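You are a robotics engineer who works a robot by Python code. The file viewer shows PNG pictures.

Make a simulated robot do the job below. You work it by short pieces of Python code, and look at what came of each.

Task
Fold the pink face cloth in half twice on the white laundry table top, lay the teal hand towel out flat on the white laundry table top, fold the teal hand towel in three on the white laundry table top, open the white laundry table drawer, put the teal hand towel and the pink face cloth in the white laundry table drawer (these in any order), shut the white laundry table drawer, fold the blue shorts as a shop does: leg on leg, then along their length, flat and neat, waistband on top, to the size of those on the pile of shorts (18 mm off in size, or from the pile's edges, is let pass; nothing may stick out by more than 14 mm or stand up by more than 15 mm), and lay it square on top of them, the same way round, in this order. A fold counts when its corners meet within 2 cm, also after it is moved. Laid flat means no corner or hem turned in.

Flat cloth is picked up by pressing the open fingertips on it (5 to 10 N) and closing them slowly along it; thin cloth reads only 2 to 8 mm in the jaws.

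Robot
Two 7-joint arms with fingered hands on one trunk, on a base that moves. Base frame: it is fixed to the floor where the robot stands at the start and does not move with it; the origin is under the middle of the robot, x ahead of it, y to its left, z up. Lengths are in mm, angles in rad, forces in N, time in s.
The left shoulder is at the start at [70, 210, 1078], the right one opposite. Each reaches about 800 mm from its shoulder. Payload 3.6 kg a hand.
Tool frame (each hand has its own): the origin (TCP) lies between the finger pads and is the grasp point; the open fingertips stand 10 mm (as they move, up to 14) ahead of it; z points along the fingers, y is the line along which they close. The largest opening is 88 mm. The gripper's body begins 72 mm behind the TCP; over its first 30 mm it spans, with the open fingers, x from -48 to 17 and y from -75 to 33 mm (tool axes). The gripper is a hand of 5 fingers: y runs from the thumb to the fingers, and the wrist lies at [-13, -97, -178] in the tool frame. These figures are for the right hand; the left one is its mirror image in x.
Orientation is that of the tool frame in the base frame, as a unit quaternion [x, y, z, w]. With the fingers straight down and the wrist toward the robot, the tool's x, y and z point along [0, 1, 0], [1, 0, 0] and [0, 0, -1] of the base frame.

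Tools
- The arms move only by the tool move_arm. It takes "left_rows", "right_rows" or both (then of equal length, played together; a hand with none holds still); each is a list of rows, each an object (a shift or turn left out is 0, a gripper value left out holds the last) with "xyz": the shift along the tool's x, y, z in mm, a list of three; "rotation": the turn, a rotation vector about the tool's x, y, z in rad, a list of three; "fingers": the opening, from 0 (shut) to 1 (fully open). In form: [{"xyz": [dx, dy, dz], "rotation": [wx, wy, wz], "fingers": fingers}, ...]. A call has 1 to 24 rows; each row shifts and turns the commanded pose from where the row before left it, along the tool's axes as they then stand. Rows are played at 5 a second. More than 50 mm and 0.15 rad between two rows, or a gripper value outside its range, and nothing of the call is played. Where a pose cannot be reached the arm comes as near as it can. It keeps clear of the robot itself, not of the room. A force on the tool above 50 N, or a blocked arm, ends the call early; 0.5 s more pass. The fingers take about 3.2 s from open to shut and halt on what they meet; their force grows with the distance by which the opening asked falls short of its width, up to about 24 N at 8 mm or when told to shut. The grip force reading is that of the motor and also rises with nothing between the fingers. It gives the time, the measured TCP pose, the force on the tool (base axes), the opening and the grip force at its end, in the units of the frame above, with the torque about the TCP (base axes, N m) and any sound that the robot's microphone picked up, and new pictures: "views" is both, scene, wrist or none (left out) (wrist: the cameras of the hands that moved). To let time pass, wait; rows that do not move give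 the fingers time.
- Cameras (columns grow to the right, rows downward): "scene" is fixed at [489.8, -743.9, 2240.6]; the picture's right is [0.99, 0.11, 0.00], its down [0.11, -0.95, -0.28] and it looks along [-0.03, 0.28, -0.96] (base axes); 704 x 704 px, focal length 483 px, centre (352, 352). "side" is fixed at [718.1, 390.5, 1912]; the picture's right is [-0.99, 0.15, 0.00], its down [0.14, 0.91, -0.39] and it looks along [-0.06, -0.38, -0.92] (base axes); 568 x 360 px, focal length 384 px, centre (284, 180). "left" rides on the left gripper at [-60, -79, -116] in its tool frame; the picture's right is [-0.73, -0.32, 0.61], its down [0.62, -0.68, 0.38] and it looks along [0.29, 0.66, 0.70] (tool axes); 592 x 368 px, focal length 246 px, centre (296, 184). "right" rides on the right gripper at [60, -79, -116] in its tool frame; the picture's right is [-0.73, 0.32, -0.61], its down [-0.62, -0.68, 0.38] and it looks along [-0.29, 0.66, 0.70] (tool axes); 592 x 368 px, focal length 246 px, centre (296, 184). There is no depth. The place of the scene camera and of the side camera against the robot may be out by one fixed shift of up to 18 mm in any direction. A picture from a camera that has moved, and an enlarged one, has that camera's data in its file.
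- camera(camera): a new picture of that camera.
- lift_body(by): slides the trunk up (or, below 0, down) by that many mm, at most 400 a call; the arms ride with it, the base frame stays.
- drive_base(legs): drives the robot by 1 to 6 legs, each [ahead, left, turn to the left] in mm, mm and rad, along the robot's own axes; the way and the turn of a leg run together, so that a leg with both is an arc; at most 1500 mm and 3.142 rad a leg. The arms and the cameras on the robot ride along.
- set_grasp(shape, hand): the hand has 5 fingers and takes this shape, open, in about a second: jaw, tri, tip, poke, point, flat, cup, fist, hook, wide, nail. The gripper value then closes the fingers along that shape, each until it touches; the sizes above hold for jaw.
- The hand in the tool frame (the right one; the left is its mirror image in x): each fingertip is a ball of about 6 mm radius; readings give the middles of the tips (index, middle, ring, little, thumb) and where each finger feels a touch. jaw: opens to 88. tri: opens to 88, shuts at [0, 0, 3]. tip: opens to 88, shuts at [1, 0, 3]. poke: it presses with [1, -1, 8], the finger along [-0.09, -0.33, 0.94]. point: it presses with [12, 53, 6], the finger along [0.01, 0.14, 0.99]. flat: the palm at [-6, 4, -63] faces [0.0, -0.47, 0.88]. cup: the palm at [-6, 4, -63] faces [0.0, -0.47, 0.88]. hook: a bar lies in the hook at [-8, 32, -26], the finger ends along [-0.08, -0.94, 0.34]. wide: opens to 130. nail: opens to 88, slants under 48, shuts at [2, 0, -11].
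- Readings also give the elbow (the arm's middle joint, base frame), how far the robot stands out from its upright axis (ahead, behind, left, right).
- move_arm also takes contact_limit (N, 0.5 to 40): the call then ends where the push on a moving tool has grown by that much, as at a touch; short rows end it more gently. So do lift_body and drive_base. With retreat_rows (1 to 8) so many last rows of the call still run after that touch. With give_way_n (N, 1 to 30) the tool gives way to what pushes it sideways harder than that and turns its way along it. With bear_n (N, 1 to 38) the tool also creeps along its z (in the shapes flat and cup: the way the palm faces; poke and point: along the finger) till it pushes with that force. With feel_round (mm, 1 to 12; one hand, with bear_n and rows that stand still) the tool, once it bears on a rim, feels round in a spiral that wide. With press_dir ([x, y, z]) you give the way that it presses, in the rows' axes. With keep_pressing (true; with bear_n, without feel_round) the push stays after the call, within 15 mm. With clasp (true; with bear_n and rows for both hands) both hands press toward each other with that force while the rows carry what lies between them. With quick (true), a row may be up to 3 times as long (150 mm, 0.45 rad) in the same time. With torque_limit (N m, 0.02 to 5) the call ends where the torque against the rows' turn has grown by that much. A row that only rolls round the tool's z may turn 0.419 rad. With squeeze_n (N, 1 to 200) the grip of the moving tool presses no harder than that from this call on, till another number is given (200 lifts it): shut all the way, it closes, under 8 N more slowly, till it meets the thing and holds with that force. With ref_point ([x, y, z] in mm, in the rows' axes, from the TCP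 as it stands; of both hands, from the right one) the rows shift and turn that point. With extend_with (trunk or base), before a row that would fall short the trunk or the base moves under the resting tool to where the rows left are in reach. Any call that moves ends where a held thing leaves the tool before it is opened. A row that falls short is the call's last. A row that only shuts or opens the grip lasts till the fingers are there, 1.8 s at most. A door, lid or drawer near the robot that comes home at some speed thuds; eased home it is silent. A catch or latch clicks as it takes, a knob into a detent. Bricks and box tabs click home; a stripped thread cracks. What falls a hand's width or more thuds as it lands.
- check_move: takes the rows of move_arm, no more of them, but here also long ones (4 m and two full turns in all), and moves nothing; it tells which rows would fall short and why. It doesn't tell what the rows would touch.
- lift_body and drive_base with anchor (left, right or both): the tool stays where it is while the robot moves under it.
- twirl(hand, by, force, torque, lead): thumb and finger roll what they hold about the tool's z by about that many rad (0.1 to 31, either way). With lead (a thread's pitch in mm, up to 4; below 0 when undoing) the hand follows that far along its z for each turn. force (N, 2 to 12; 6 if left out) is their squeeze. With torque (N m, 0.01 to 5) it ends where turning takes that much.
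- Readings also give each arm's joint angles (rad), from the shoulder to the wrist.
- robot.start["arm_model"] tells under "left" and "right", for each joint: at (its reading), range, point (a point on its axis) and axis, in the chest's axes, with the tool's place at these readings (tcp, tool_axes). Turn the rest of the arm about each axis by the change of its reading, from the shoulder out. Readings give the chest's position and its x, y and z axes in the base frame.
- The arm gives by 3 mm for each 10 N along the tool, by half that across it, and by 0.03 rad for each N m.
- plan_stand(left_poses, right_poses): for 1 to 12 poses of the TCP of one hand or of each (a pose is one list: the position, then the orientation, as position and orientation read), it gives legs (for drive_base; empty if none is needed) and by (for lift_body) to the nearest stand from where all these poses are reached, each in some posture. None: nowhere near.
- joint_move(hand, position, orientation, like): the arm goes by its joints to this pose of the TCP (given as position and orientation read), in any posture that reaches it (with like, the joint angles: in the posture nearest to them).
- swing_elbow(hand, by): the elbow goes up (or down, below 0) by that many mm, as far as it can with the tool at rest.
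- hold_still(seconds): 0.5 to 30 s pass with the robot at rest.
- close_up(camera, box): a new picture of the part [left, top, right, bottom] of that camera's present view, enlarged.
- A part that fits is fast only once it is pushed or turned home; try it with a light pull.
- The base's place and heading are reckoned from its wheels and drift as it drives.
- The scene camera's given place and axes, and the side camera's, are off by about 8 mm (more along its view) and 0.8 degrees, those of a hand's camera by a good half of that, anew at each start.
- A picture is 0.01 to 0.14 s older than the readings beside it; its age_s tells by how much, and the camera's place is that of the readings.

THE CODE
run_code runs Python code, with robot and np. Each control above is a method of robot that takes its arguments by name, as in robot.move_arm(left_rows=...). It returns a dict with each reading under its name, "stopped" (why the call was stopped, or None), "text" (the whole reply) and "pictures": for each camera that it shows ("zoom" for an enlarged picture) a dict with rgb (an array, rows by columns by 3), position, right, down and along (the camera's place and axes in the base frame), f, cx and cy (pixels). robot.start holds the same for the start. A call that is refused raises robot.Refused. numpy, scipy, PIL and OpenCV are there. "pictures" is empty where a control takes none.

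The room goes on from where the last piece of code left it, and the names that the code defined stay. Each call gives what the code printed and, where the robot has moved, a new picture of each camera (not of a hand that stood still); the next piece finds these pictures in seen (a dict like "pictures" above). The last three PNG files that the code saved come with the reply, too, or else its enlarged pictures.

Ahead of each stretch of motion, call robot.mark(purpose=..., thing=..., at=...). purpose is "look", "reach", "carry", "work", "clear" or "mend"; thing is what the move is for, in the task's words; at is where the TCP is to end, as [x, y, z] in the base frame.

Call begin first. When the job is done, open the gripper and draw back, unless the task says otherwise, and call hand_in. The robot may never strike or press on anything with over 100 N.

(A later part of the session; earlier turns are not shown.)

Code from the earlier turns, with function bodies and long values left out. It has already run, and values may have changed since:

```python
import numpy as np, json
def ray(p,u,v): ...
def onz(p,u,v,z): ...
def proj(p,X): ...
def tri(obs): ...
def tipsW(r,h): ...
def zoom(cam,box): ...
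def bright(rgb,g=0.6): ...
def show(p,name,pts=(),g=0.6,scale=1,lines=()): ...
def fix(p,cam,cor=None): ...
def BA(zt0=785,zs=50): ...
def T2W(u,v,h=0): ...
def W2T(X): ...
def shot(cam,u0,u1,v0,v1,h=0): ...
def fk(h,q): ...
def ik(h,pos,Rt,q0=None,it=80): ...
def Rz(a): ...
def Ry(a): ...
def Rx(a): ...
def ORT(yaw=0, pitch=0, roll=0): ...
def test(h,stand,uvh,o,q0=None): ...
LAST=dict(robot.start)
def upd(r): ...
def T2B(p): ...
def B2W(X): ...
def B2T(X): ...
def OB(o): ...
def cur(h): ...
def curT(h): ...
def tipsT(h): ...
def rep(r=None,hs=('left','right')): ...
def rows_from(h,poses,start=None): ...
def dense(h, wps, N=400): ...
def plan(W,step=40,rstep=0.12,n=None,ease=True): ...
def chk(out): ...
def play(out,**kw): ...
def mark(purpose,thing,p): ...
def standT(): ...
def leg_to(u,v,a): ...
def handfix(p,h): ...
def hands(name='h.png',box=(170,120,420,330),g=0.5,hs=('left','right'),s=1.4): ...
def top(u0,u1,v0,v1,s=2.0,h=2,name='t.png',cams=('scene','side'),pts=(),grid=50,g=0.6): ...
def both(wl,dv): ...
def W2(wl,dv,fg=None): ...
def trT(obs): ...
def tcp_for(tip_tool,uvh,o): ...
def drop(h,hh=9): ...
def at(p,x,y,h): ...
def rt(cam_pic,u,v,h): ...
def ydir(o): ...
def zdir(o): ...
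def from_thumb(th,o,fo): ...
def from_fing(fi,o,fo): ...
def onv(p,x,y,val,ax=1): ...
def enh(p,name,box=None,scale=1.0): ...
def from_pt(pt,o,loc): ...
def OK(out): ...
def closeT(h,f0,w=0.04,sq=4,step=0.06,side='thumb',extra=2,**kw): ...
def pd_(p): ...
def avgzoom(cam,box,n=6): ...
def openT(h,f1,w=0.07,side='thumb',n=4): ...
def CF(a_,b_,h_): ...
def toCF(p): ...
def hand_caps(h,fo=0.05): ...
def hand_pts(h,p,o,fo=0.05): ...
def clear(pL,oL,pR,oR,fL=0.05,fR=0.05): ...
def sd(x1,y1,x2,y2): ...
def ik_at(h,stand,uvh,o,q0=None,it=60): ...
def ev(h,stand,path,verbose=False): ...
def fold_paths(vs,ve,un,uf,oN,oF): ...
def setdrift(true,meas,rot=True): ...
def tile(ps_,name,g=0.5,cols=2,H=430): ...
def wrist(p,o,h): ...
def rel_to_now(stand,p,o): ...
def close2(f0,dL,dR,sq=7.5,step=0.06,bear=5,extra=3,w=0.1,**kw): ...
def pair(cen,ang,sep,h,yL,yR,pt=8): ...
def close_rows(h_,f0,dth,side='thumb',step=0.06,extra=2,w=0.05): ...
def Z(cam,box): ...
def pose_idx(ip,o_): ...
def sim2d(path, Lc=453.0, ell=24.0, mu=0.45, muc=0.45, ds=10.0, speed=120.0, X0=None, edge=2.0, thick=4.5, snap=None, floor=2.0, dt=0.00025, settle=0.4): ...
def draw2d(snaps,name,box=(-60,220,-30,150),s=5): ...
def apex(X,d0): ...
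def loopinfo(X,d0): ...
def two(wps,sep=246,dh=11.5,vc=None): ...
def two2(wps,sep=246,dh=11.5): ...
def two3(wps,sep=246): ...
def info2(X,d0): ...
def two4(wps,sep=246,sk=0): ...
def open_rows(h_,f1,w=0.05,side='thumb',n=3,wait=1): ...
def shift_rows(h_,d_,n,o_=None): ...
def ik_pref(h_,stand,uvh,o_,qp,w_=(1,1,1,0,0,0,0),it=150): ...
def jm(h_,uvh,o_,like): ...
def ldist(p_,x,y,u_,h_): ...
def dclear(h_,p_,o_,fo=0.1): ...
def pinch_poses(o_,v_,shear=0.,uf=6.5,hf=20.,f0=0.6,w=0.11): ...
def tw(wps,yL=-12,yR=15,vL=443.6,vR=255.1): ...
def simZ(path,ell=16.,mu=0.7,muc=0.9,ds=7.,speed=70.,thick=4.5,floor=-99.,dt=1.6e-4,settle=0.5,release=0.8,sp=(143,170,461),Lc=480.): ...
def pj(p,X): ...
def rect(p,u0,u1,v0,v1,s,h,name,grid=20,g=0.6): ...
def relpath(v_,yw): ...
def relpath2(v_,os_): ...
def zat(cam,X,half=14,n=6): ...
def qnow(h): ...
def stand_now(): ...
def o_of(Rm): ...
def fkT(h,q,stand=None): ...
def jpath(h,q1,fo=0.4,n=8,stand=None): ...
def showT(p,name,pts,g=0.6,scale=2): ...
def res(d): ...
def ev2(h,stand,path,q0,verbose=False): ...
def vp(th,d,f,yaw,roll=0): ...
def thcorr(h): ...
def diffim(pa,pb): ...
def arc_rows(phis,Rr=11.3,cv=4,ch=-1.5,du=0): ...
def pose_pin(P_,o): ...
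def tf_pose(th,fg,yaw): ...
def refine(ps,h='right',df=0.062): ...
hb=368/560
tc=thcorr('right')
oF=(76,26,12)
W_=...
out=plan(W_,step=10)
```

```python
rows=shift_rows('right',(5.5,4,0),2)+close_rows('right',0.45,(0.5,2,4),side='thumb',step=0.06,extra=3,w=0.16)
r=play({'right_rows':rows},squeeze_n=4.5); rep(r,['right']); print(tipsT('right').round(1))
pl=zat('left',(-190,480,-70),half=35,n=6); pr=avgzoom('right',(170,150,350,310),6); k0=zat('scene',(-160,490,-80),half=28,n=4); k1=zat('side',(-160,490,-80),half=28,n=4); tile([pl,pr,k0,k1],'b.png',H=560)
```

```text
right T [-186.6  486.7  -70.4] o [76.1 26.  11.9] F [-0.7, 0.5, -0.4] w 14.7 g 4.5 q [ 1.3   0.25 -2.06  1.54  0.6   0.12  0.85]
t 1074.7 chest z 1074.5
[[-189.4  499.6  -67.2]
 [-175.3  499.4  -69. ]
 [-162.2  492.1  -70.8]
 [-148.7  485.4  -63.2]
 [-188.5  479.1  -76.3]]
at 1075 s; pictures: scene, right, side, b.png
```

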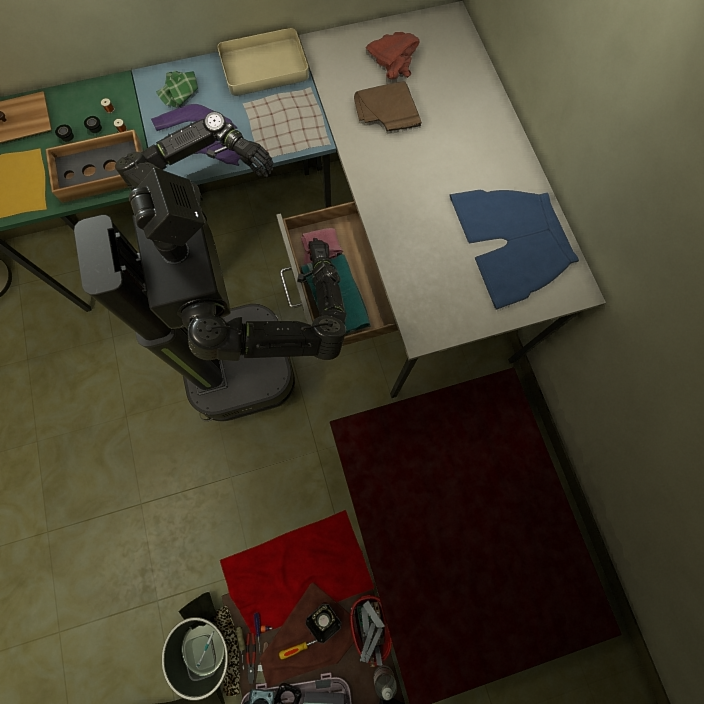

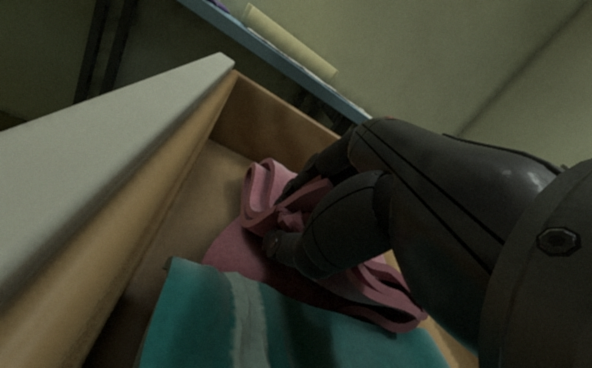

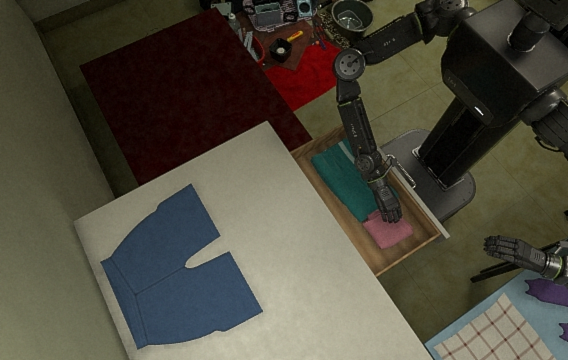

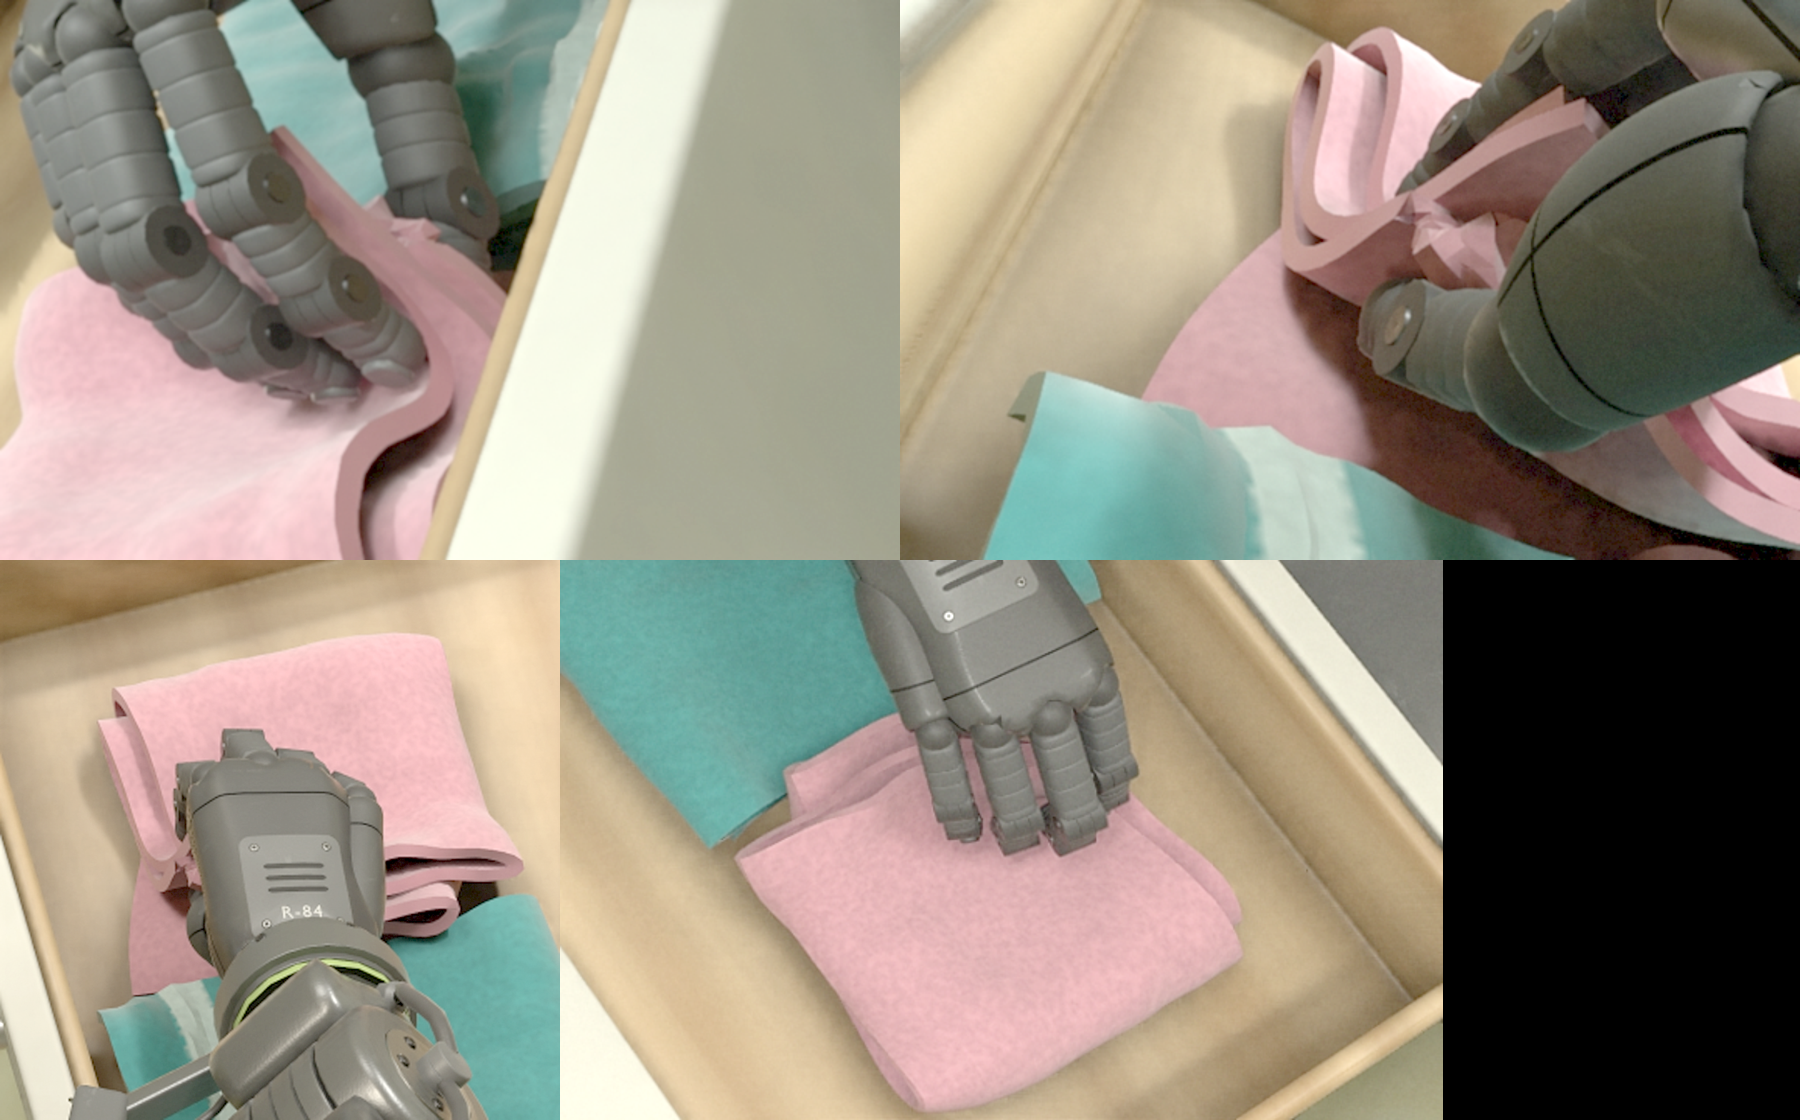

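```python
print('BR',at(k0,132*704/560,435*704/560,-96).round(1))
p0,o0=curT('right')
W_={'right':[(p0+[-8,2,8],(76,27,12),None),(p0+[-21,2,3],(76,28,12),None)]}
print([dclear('right',w[0],w[1],0.17) for w in W_['right']])
out=plan(W_,step=8)
if OK(out):
    r=play(out); rep(r,['right']); print(tipsT('right').round(1))
    pl=zat('left',(-190,480,-70),half=35,n=6); pr=avgzoom('right',(150,150,350,330),6); k3=zat('scene',(-160,490,-80),half=28,n=4); k2=zat('side',(-160,490,-80),half=28,n=4); tile([pl,pr,{'rgb':diffim(k0,k3)},{'rgb':diffim(k1,k2)}],'b.png',H=560); show(k3,'a.png',g=0.5)
```

```text
BR [-226.1  454.   -96. ]
[{'front': 24, 'right': 139, 'left': 87, 'floor': 19, 'table': 134}, {'front': 17, 'right': 134, 'left': 87, 'floor': 14, 'table': 148}]
5 rows: every row is in reach
right fingertips at the last pose, as now bent (base frame): [[279.0, 64.0, 716.0], [292.0, 69.0, 714.0], [307.0, 68.0, 712.0], [322.0, 66.0, 719.0], [287.0, 45.0, 706.0]]
right T [-207.2  489.1  -67.4] o [75.5 28.  12. ] F [0.7, -0.3, 0.3] w 14.1 g 4.3 q [ 1.21  0.31 -1.96  1.62  0.56  0.05  0.78]
t 1076.2 chest z 1074.5
[[-209.8  501.8  -63.7]
 [-195.6  500.6  -65.4]
 [-182.7  493.1  -67.8]
 [-169.5  486.3  -61.2]
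 [-209.2  481.8  -72.2]]
at 1076 s; pictures: scene, right, side, b.png, a.png
```

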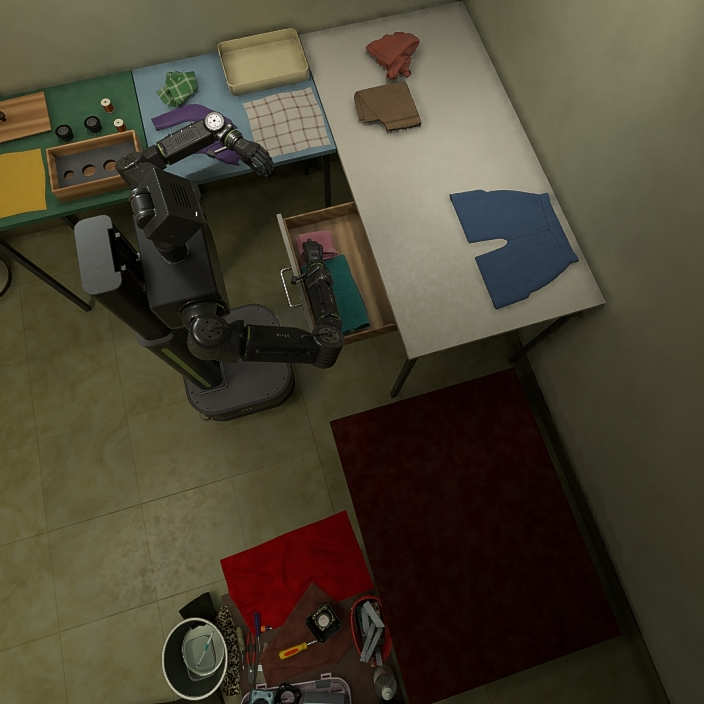

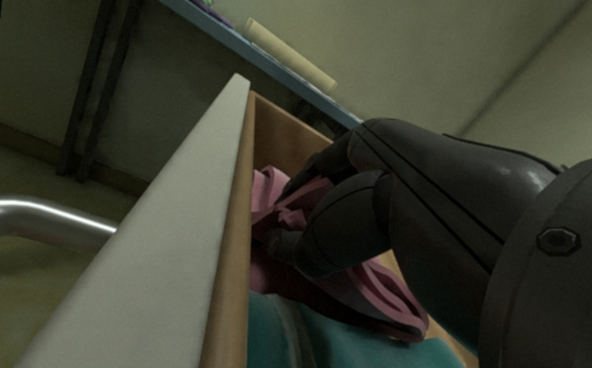

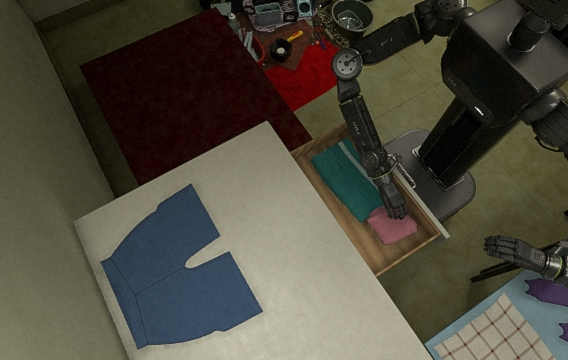

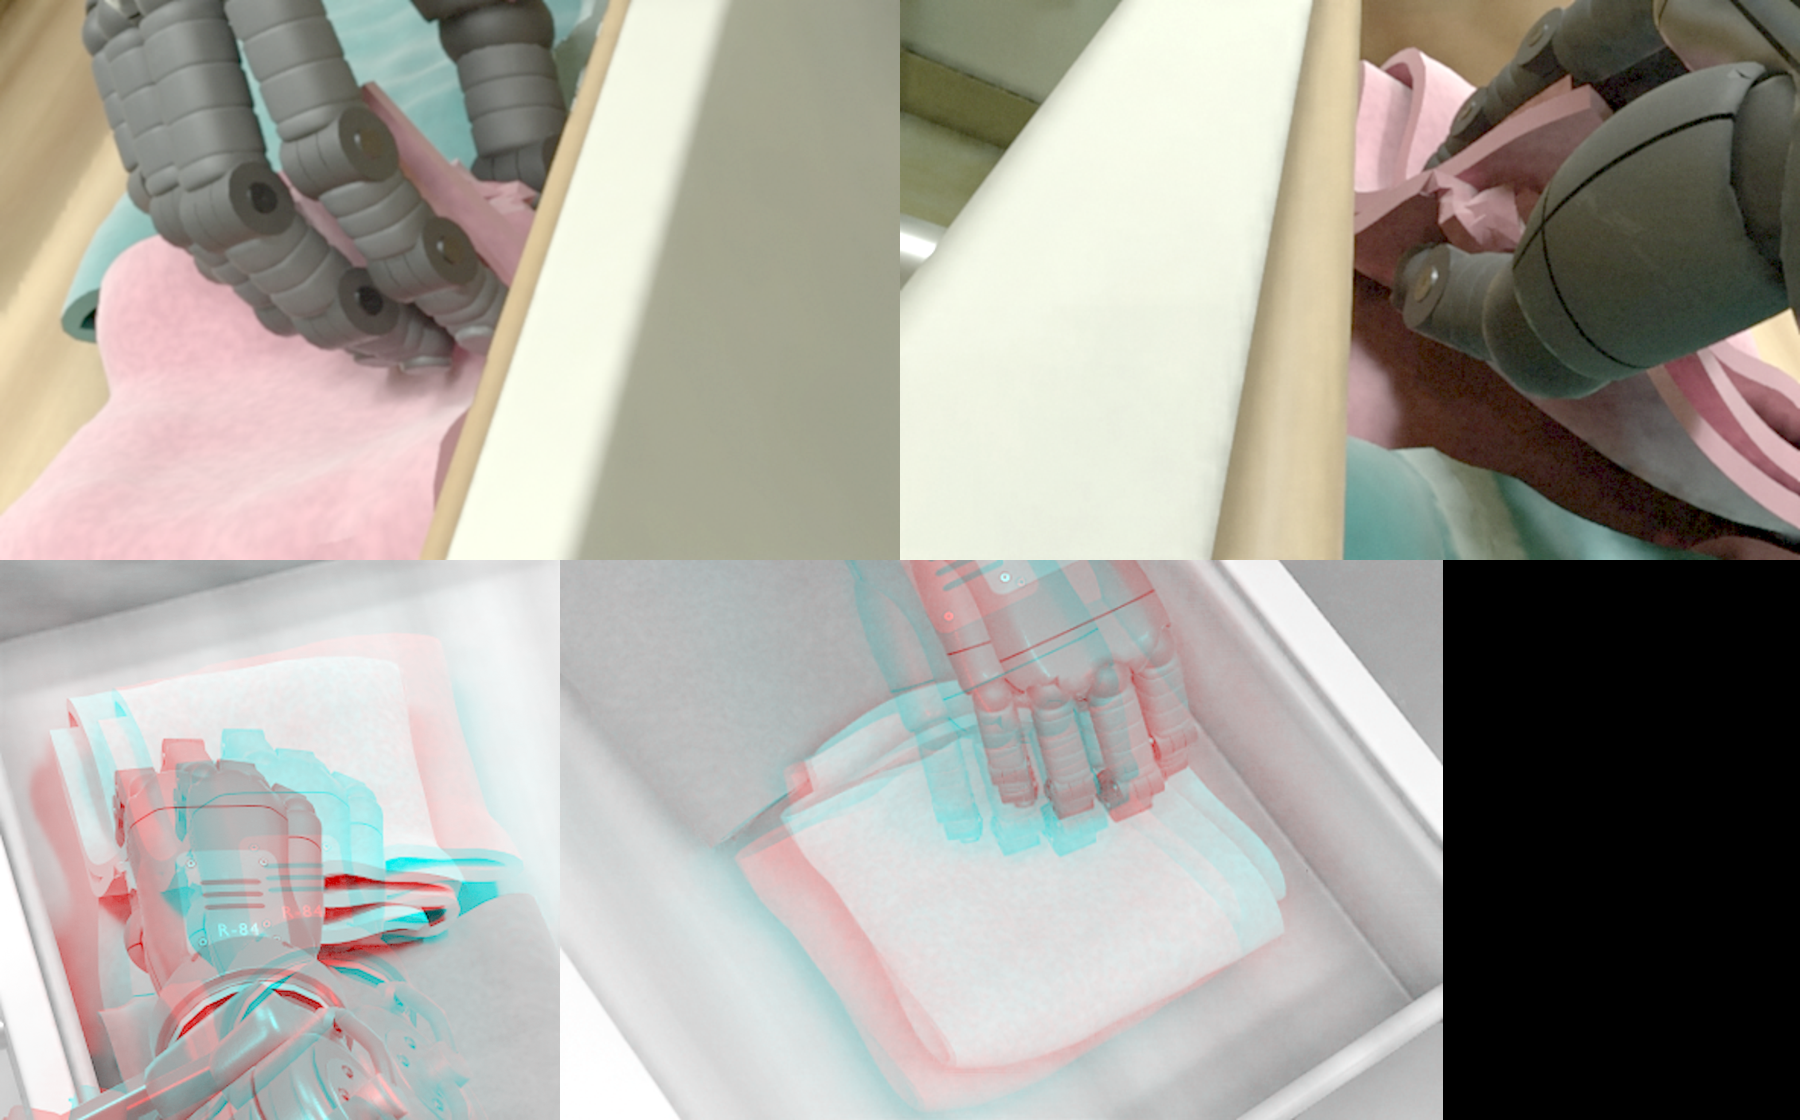

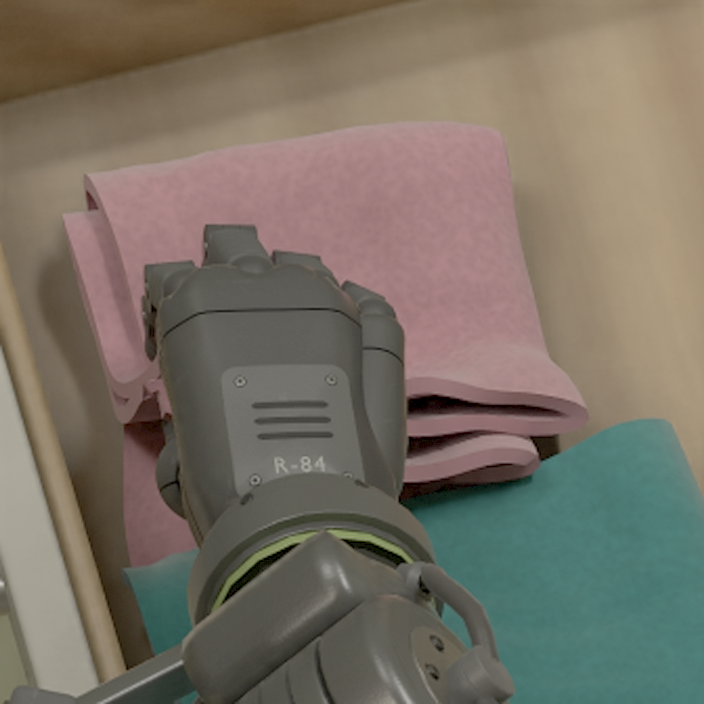

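```python
p0,o0=curT('right'); k0=k3; k1=k2
W_={'right':[(p0+[-7,-1,3],(79,25,11),None),(p0+[-13,-4,-6],(82,23,10),None)]}
print([dclear('right',w[0],w[1],0.17) for w in W_['right']])
out=plan(W_,step=6)
if OK(out):
    r=play(out); rep(r,['right']); print(tipsT('right').round(1))
    pl=zat('left',(-190,480,-70),half=35,n=6); pr=avgzoom('right',(150,150,350,330),6); k3=zat('scene',(-160,490,-80),half=28,n=4); k2=zat('side',(-160,490,-80),half=28,n=4); tile([{'rgb':diffim(k0,k3)},{'rgb':diffim(k1,k2)}],'b.png',H=560); k4=zat('scene',(-228,465,-85),half=12,n=6); show(k4,'a.png',g=0.4)
```

```text
[{'front': 18, 'right': 145, 'left': 85, 'floor': 18, 'table': 154}, {'front': 14, 'right': 147, 'left': 85, 'floor': 9, 'table': 159}]
5 rows: every row is in reach
right fingertips at the last pose, as now bent (base frame): [[268.0, 55.0, 709.0], [280.0, 60.0, 707.0], [296.0, 59.0, 706.0], [310.0, 61.0, 713.0], [278.0, 37.0, 702.0]]
right T [-220.4  484.9  -72.5] o [82.3 23.1 10.2] F [0.7, 0.8, 1.9] w 14.1 g 4.2 q [ 1.35  0.23 -2.12  1.63  0.59  0.08  0.84]
t 1077.5 chest z 1074.6
[[-224.4  497.6  -70. ]
 [-210.1  497.8  -71.4]
 [-196.5  491.5  -73. ]
 [-182.8  486.7  -65.8]
 [-222.7  476.7  -78.2]]
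at 1078 s; pictures: scene, right, side, b.png, a.png
```

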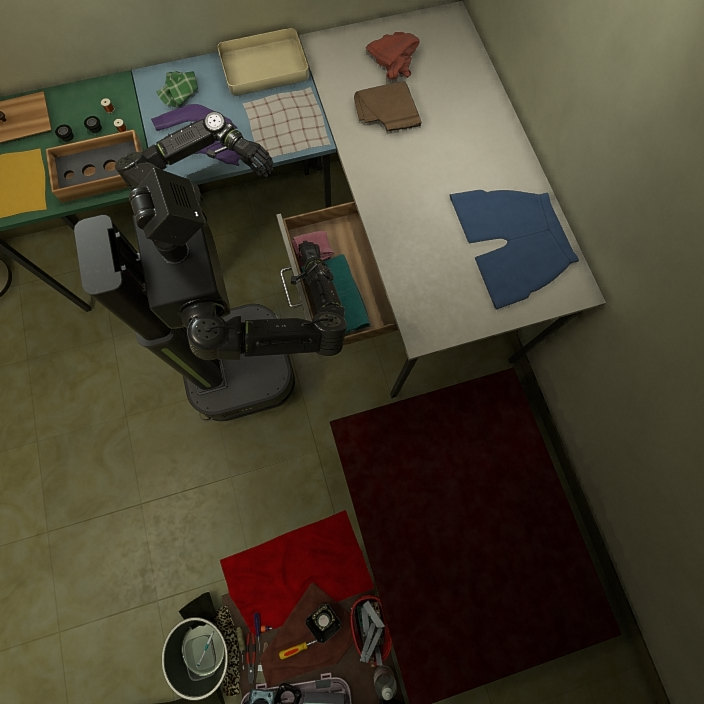

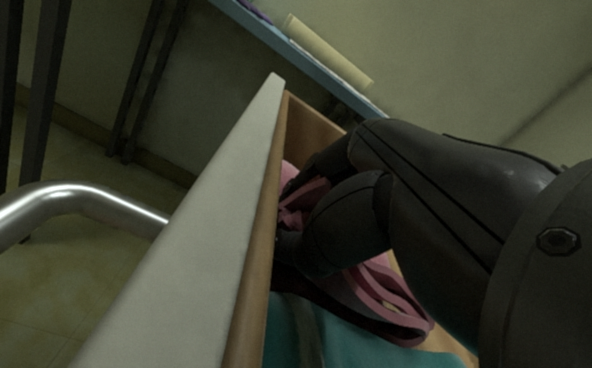

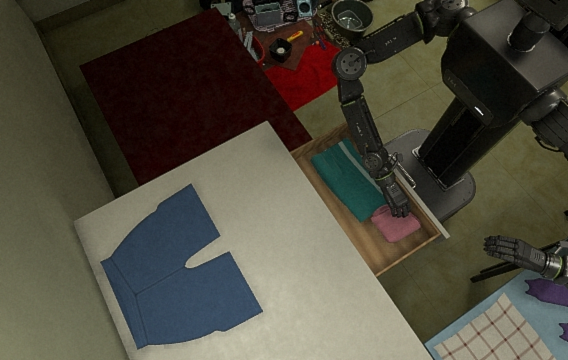

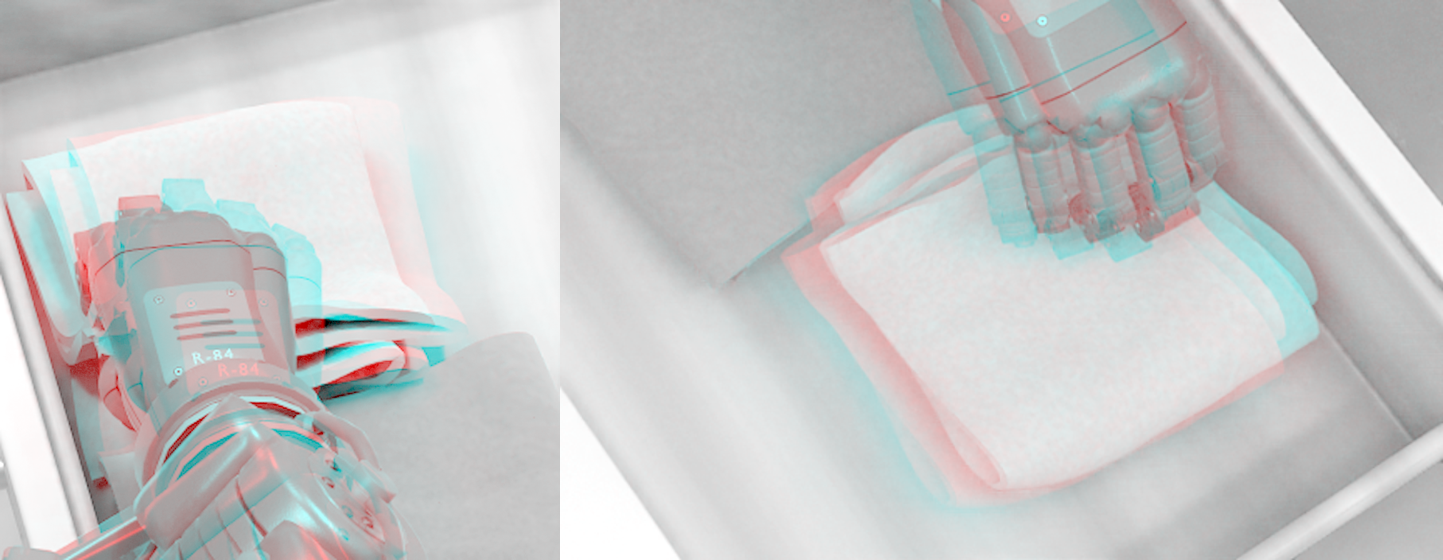

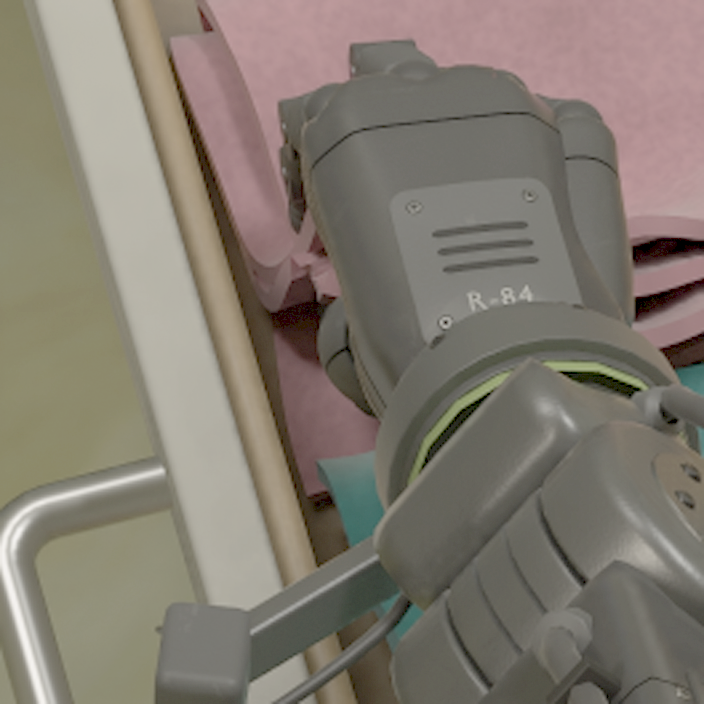

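```python
oF=tuple(curT('right')[1]); tc=thcorr('right')
rows=open_rows('right',0.45,w=0.16,side='mid',n=4,wait=0)
Rm=ORT(*oF)
for i_,r_ in enumerate(rows): r_['xyz']=list(np.array(r_['xyz'])+Rm.T@np.array([0.3,-1.5,1.0]))
mark('clear','pink face cloth',(-205,455,10))
r=play({'right_rows':rows}); print(tipsT('right').round(1))
W_={'right':[(from_thumb(np.array(t)-tc,o,0.6),o,0.6) for t,o in [((-222,446,-66),(82,23,10)),((-219,432,-45),(82,21,10)),((-205,420,0),(80,20,8))]]}
print([dclear('right',w[0],w[1],0.6) for w in W_['right']])
out=plan(W_,step=14)
if OK(out):
    r=play(out); rep(r,['right']); print(tipsT('right').round(1))
    pl=zat('left',(-200,480,-70),half=35,n=6); pr=zat('right',(-215,470,-80),half=70,n=6); k3=zat('scene',(-200,480,-80),half=22,n=4); k2=zat('side',(-200,480,-80),half=22,n=4); tile([pl,pr,k3,k2],'b.png',H=560)
```

```text
[[-222.1  503.6  -61.5]
 [-208.1  504.3  -63.9]
 [-193.8  501.6  -63. ]
 [-180.2  498.9  -55.1]
 [-224.3  457.1  -81.3]]
[{'front': 16, 'right': 146, 'left': 92, 'floor': 22, 'table': 158}, {'front': 21, 'right': 155, 'left': 106, 'floor': 43, 'table': 156}, {'front': 43, 'right': 185, 'left': 128, 'floor': 88, 'table': 153}]
9 rows: every row is in reach
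right fingertips at the last pose, as now bent (base frame): [[301.0, 39.0, 798.0], [314.0, 44.0, 797.0], [328.0, 47.0, 798.0], [342.0, 49.0, 806.0], [316.0, -6.0, 781.0]]
right T [-198.8  446.1   11.8] o [80.  20.   7.9] F [-1.0, -0.2, -0.9] w 51.3 g 0.0 q [ 1.66  0.34 -2.18  1.86  0.68  0.02  0.95]
t 1081.3 chest z 1074.5
[[-199.   477.1   20.6]
 [-185.4  476.2   18.3]
 [-170.5  474.4   20.2]
 [-157.   468.9   28. ]
 [-203.9  415.5   -1.4]]
at 1081 s; pictures: scene, right, side, b.png
```

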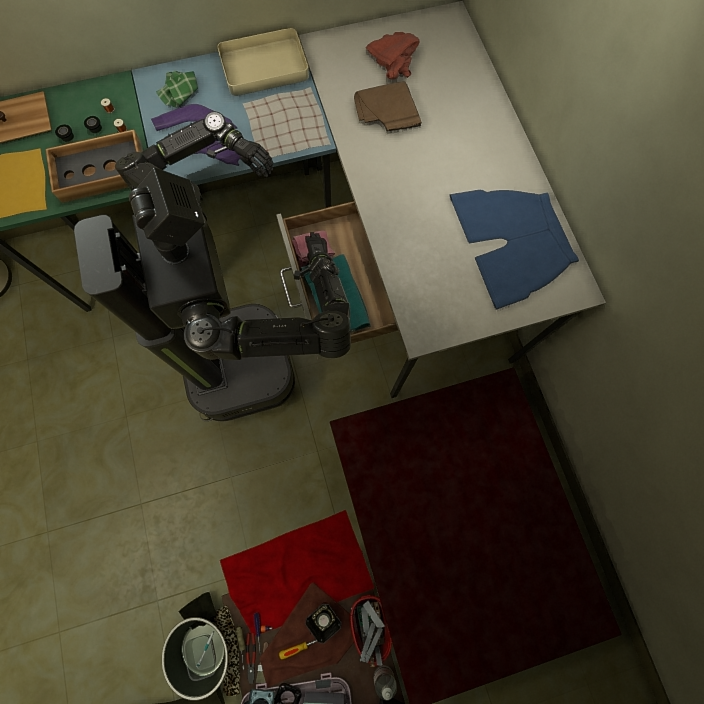

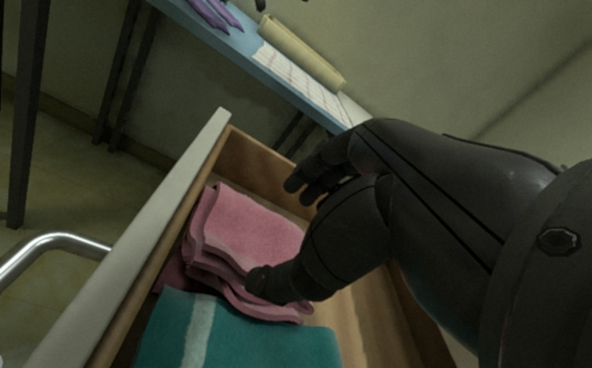

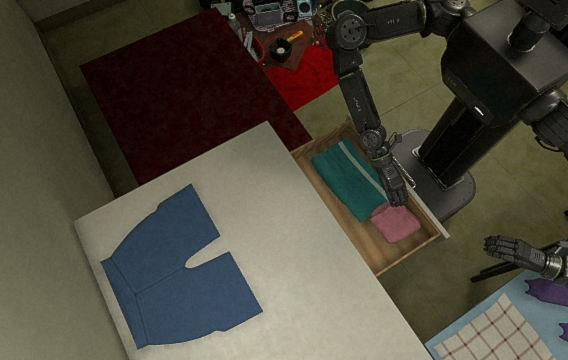

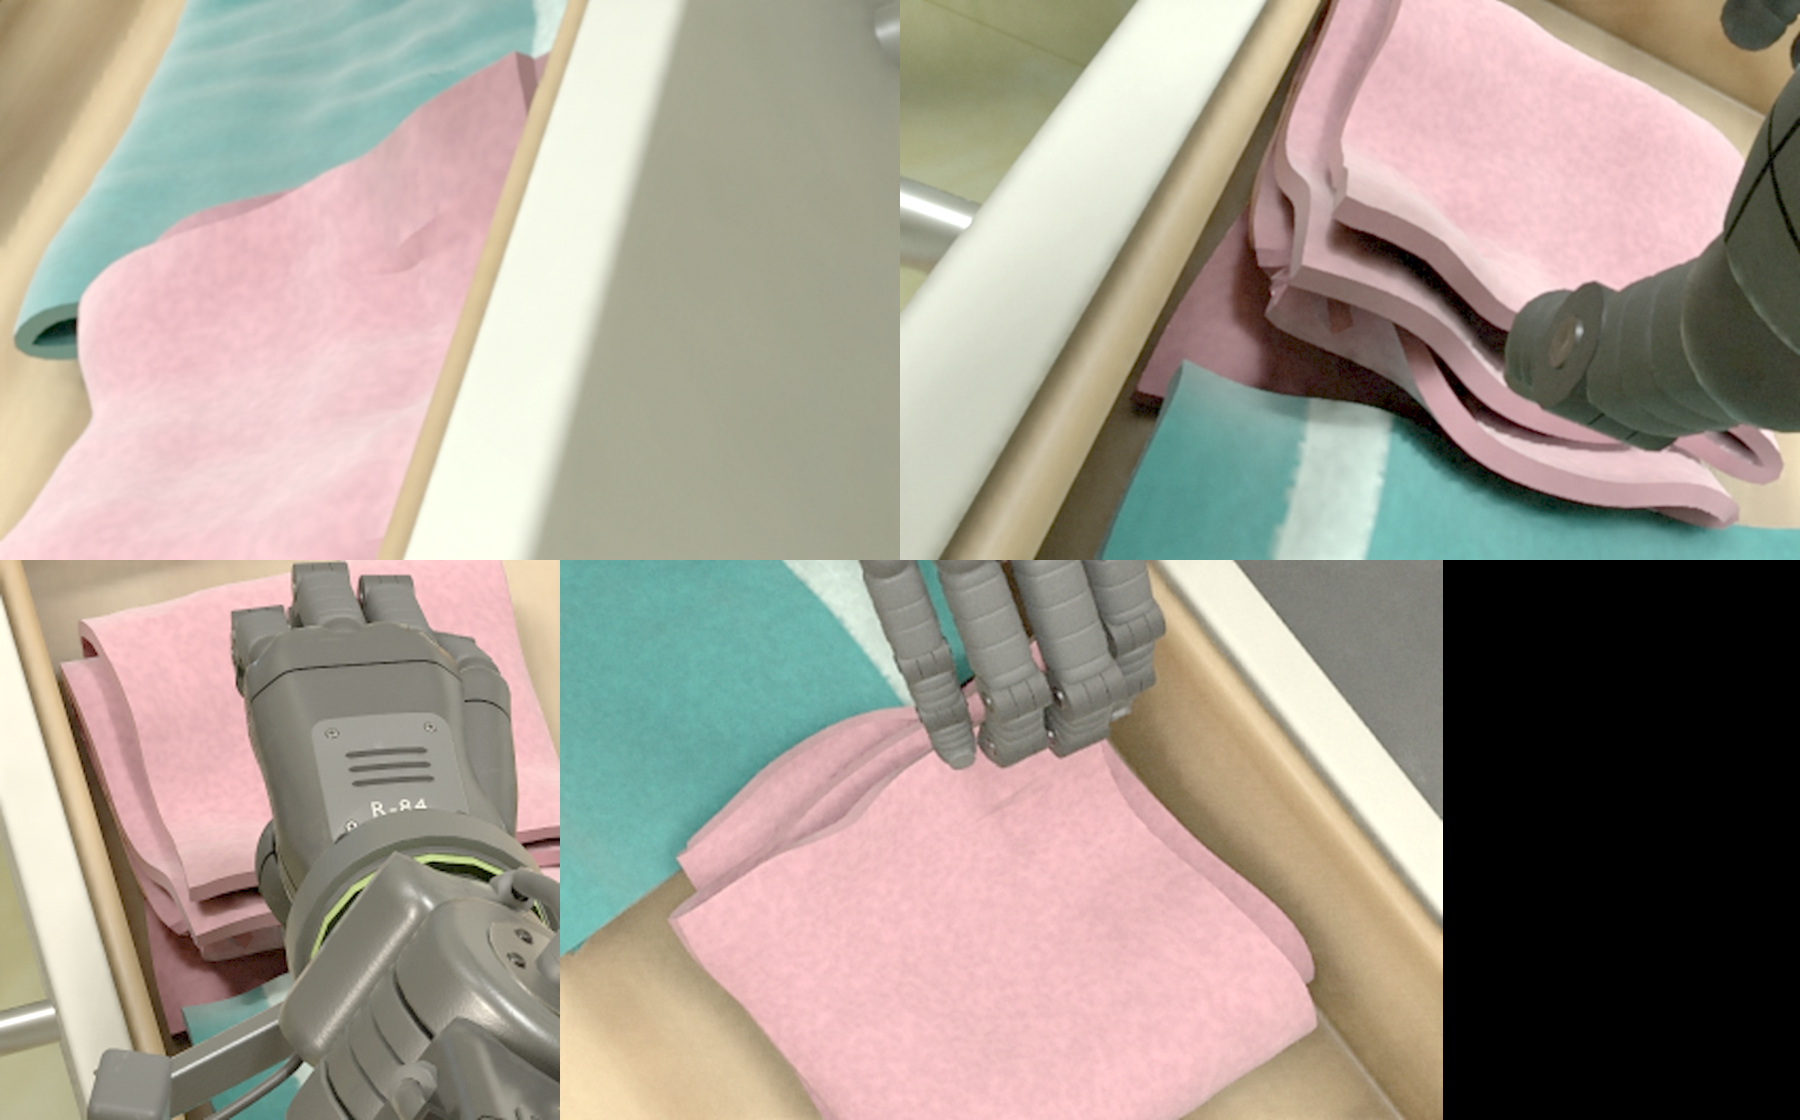

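```python
sa=704/560
print('BL',trT([(k3,190*sa,(893-560)*sa),(pr,(1338-900)*hb,205*hb)]), trT([(k3,190*sa,(893-560)*sa),(pl,522*hb,55*hb)]))
print('TL',trT([(k3,192*sa,(929-560)*sa),(pr,(1293-900)*hb,278*hb)]))
print('knot front',trT([(k3,203*sa,(955-560)*sa),(pr,(1272-900)*hb,315*hb)]))
print('knot tab',trT([(k3,243*sa,(945-560)*sa),(pr,(1338-900)*hb,325*hb)]))
print('BR',at(k3,168*sa,(1035-560)*sa,-96).round(1),at(pr,(1136-900)*hb,398*hb,-96).round(1))
print('teal corner',trT([(k3,185*sa,(1007-560)*sa),(pr,(1185-900)*hb,361*hb)]))
pr2=avgzoom('right',(140,225,260,325),8); show(pr2,'a.png',g=0.45,scale=2.2)
```

```text
BL (array([-231.3,  445.8,  -29.6]), [0.4, 0.4]) (array([-227.3,  455.5,  -45.5]), [3.2, 3.2])
TL (array([-231.8,  443.1,  -45.6]), [0.6, 0.6])
knot front (array([-231.7,  436.3,  -47.4]), [0.4, 0.4])
knot tab (array([-221.3,  436.6,  -46. ]), [1.5, 1.5])
BR [-244.4  439.9  -96. ] [-241.2  443.7  -96. ]
teal corner (array([-242. ,  412.8,  -26.1]), [1.2, 1.2])
at 1081 s; pictures: a.png
```

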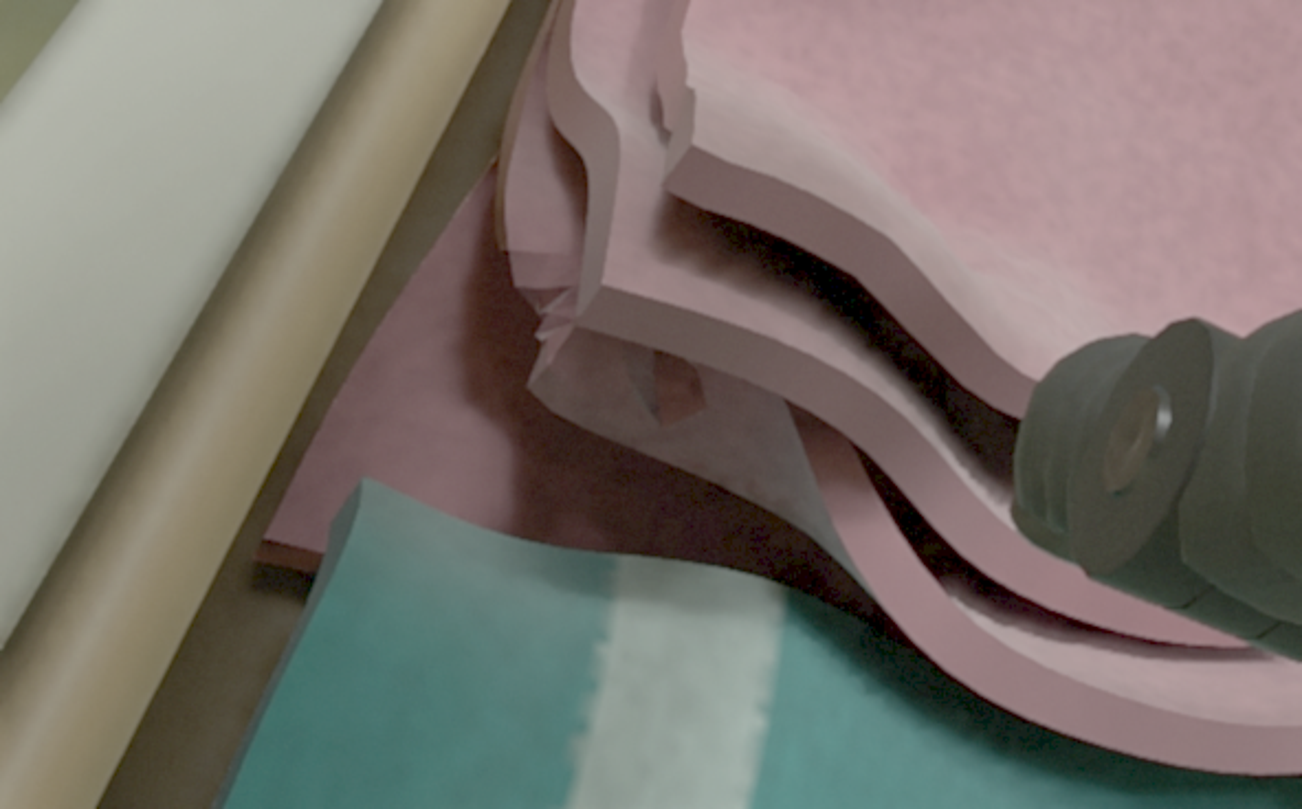

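```python
W_={'right':[((-230,385,60),(60,30,4),None),((-270,330,75),(40,42,0),None)]}
out=plan(W_,step=30)
if OK(out):
    r=play(out); rep(r,['right'])
    pl=zat('left',(-200,470,-70),half=35,n=6); pr=zat('right',(-215,460,-70),half=45,n=6); k3=zat('scene',(-220,460,-75),half=12,n=6); k2=zat('side',(-220,460,-75),half=12,n=6); tile([pl,pr,k3,k2],'b.png',H=560)
```

```text
10 rows: right hand would fall short: row 7, 8, 9, 10 (row 7: joint 4 at its end (1 is at the shoulder); short by 4.0 mm and 0.017 rad; the last pose is in reach with the trunk moved by 50.0 mm; with extend_with the robot looks for a place from which the rows are in reach)
right fingertips at the last pose, as now bent (base frame): [[298.0, -93.0, 874.0], [310.0, -99.0, 874.0], [322.0, -106.0, 877.0], [331.0, -118.0, 885.0], [280.0, -138.0, 831.0]]
at 1081 s; pictures: scene, side
```

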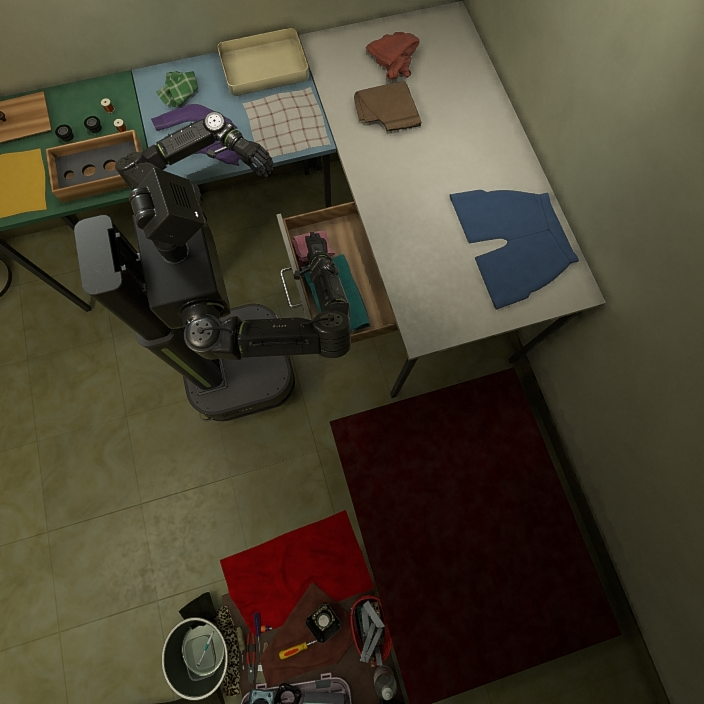

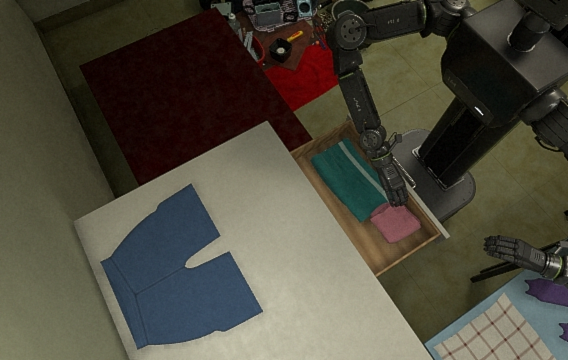

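```python
W_={'right':[((-175,365,45),(70,24,4),None)]}
out=plan(W_,step=30)
if OK(out):
    r=play(out); rep(r,['right'])
    pl=zat('left',(-200,470,-70),half=35,n=6); pr=zat('right',(-215,460,-70),half=45,n=6); k3=zat('scene',(-220,460,-75),half=12,n=6); k2=zat('side',(-220,460,-75),half=12,n=6); tile([pl,pr,k3,k2],'b.png',H=560)
```

```text
5 rows: every row is in reach
right fingertips at the last pose, as now bent (base frame): [[358.0, -19.0, 836.0], [372.0, -18.0, 835.0], [386.0, -17.0, 837.0], [400.0, -19.0, 846.0], [366.0, -78.0, 810.0]]
right T [-174.7  364.8   45.3] o [70.2 23.8  3.8] F [-0.5, -0.5, -0.6] w 51.3 g 0.1 q [ 1.61  0.71 -2.05  2.08  0.59 -0.14  0.89]
t 1082.8 chest z 1074.5
at 1083 s; pictures: scene, right, side, b.png
```

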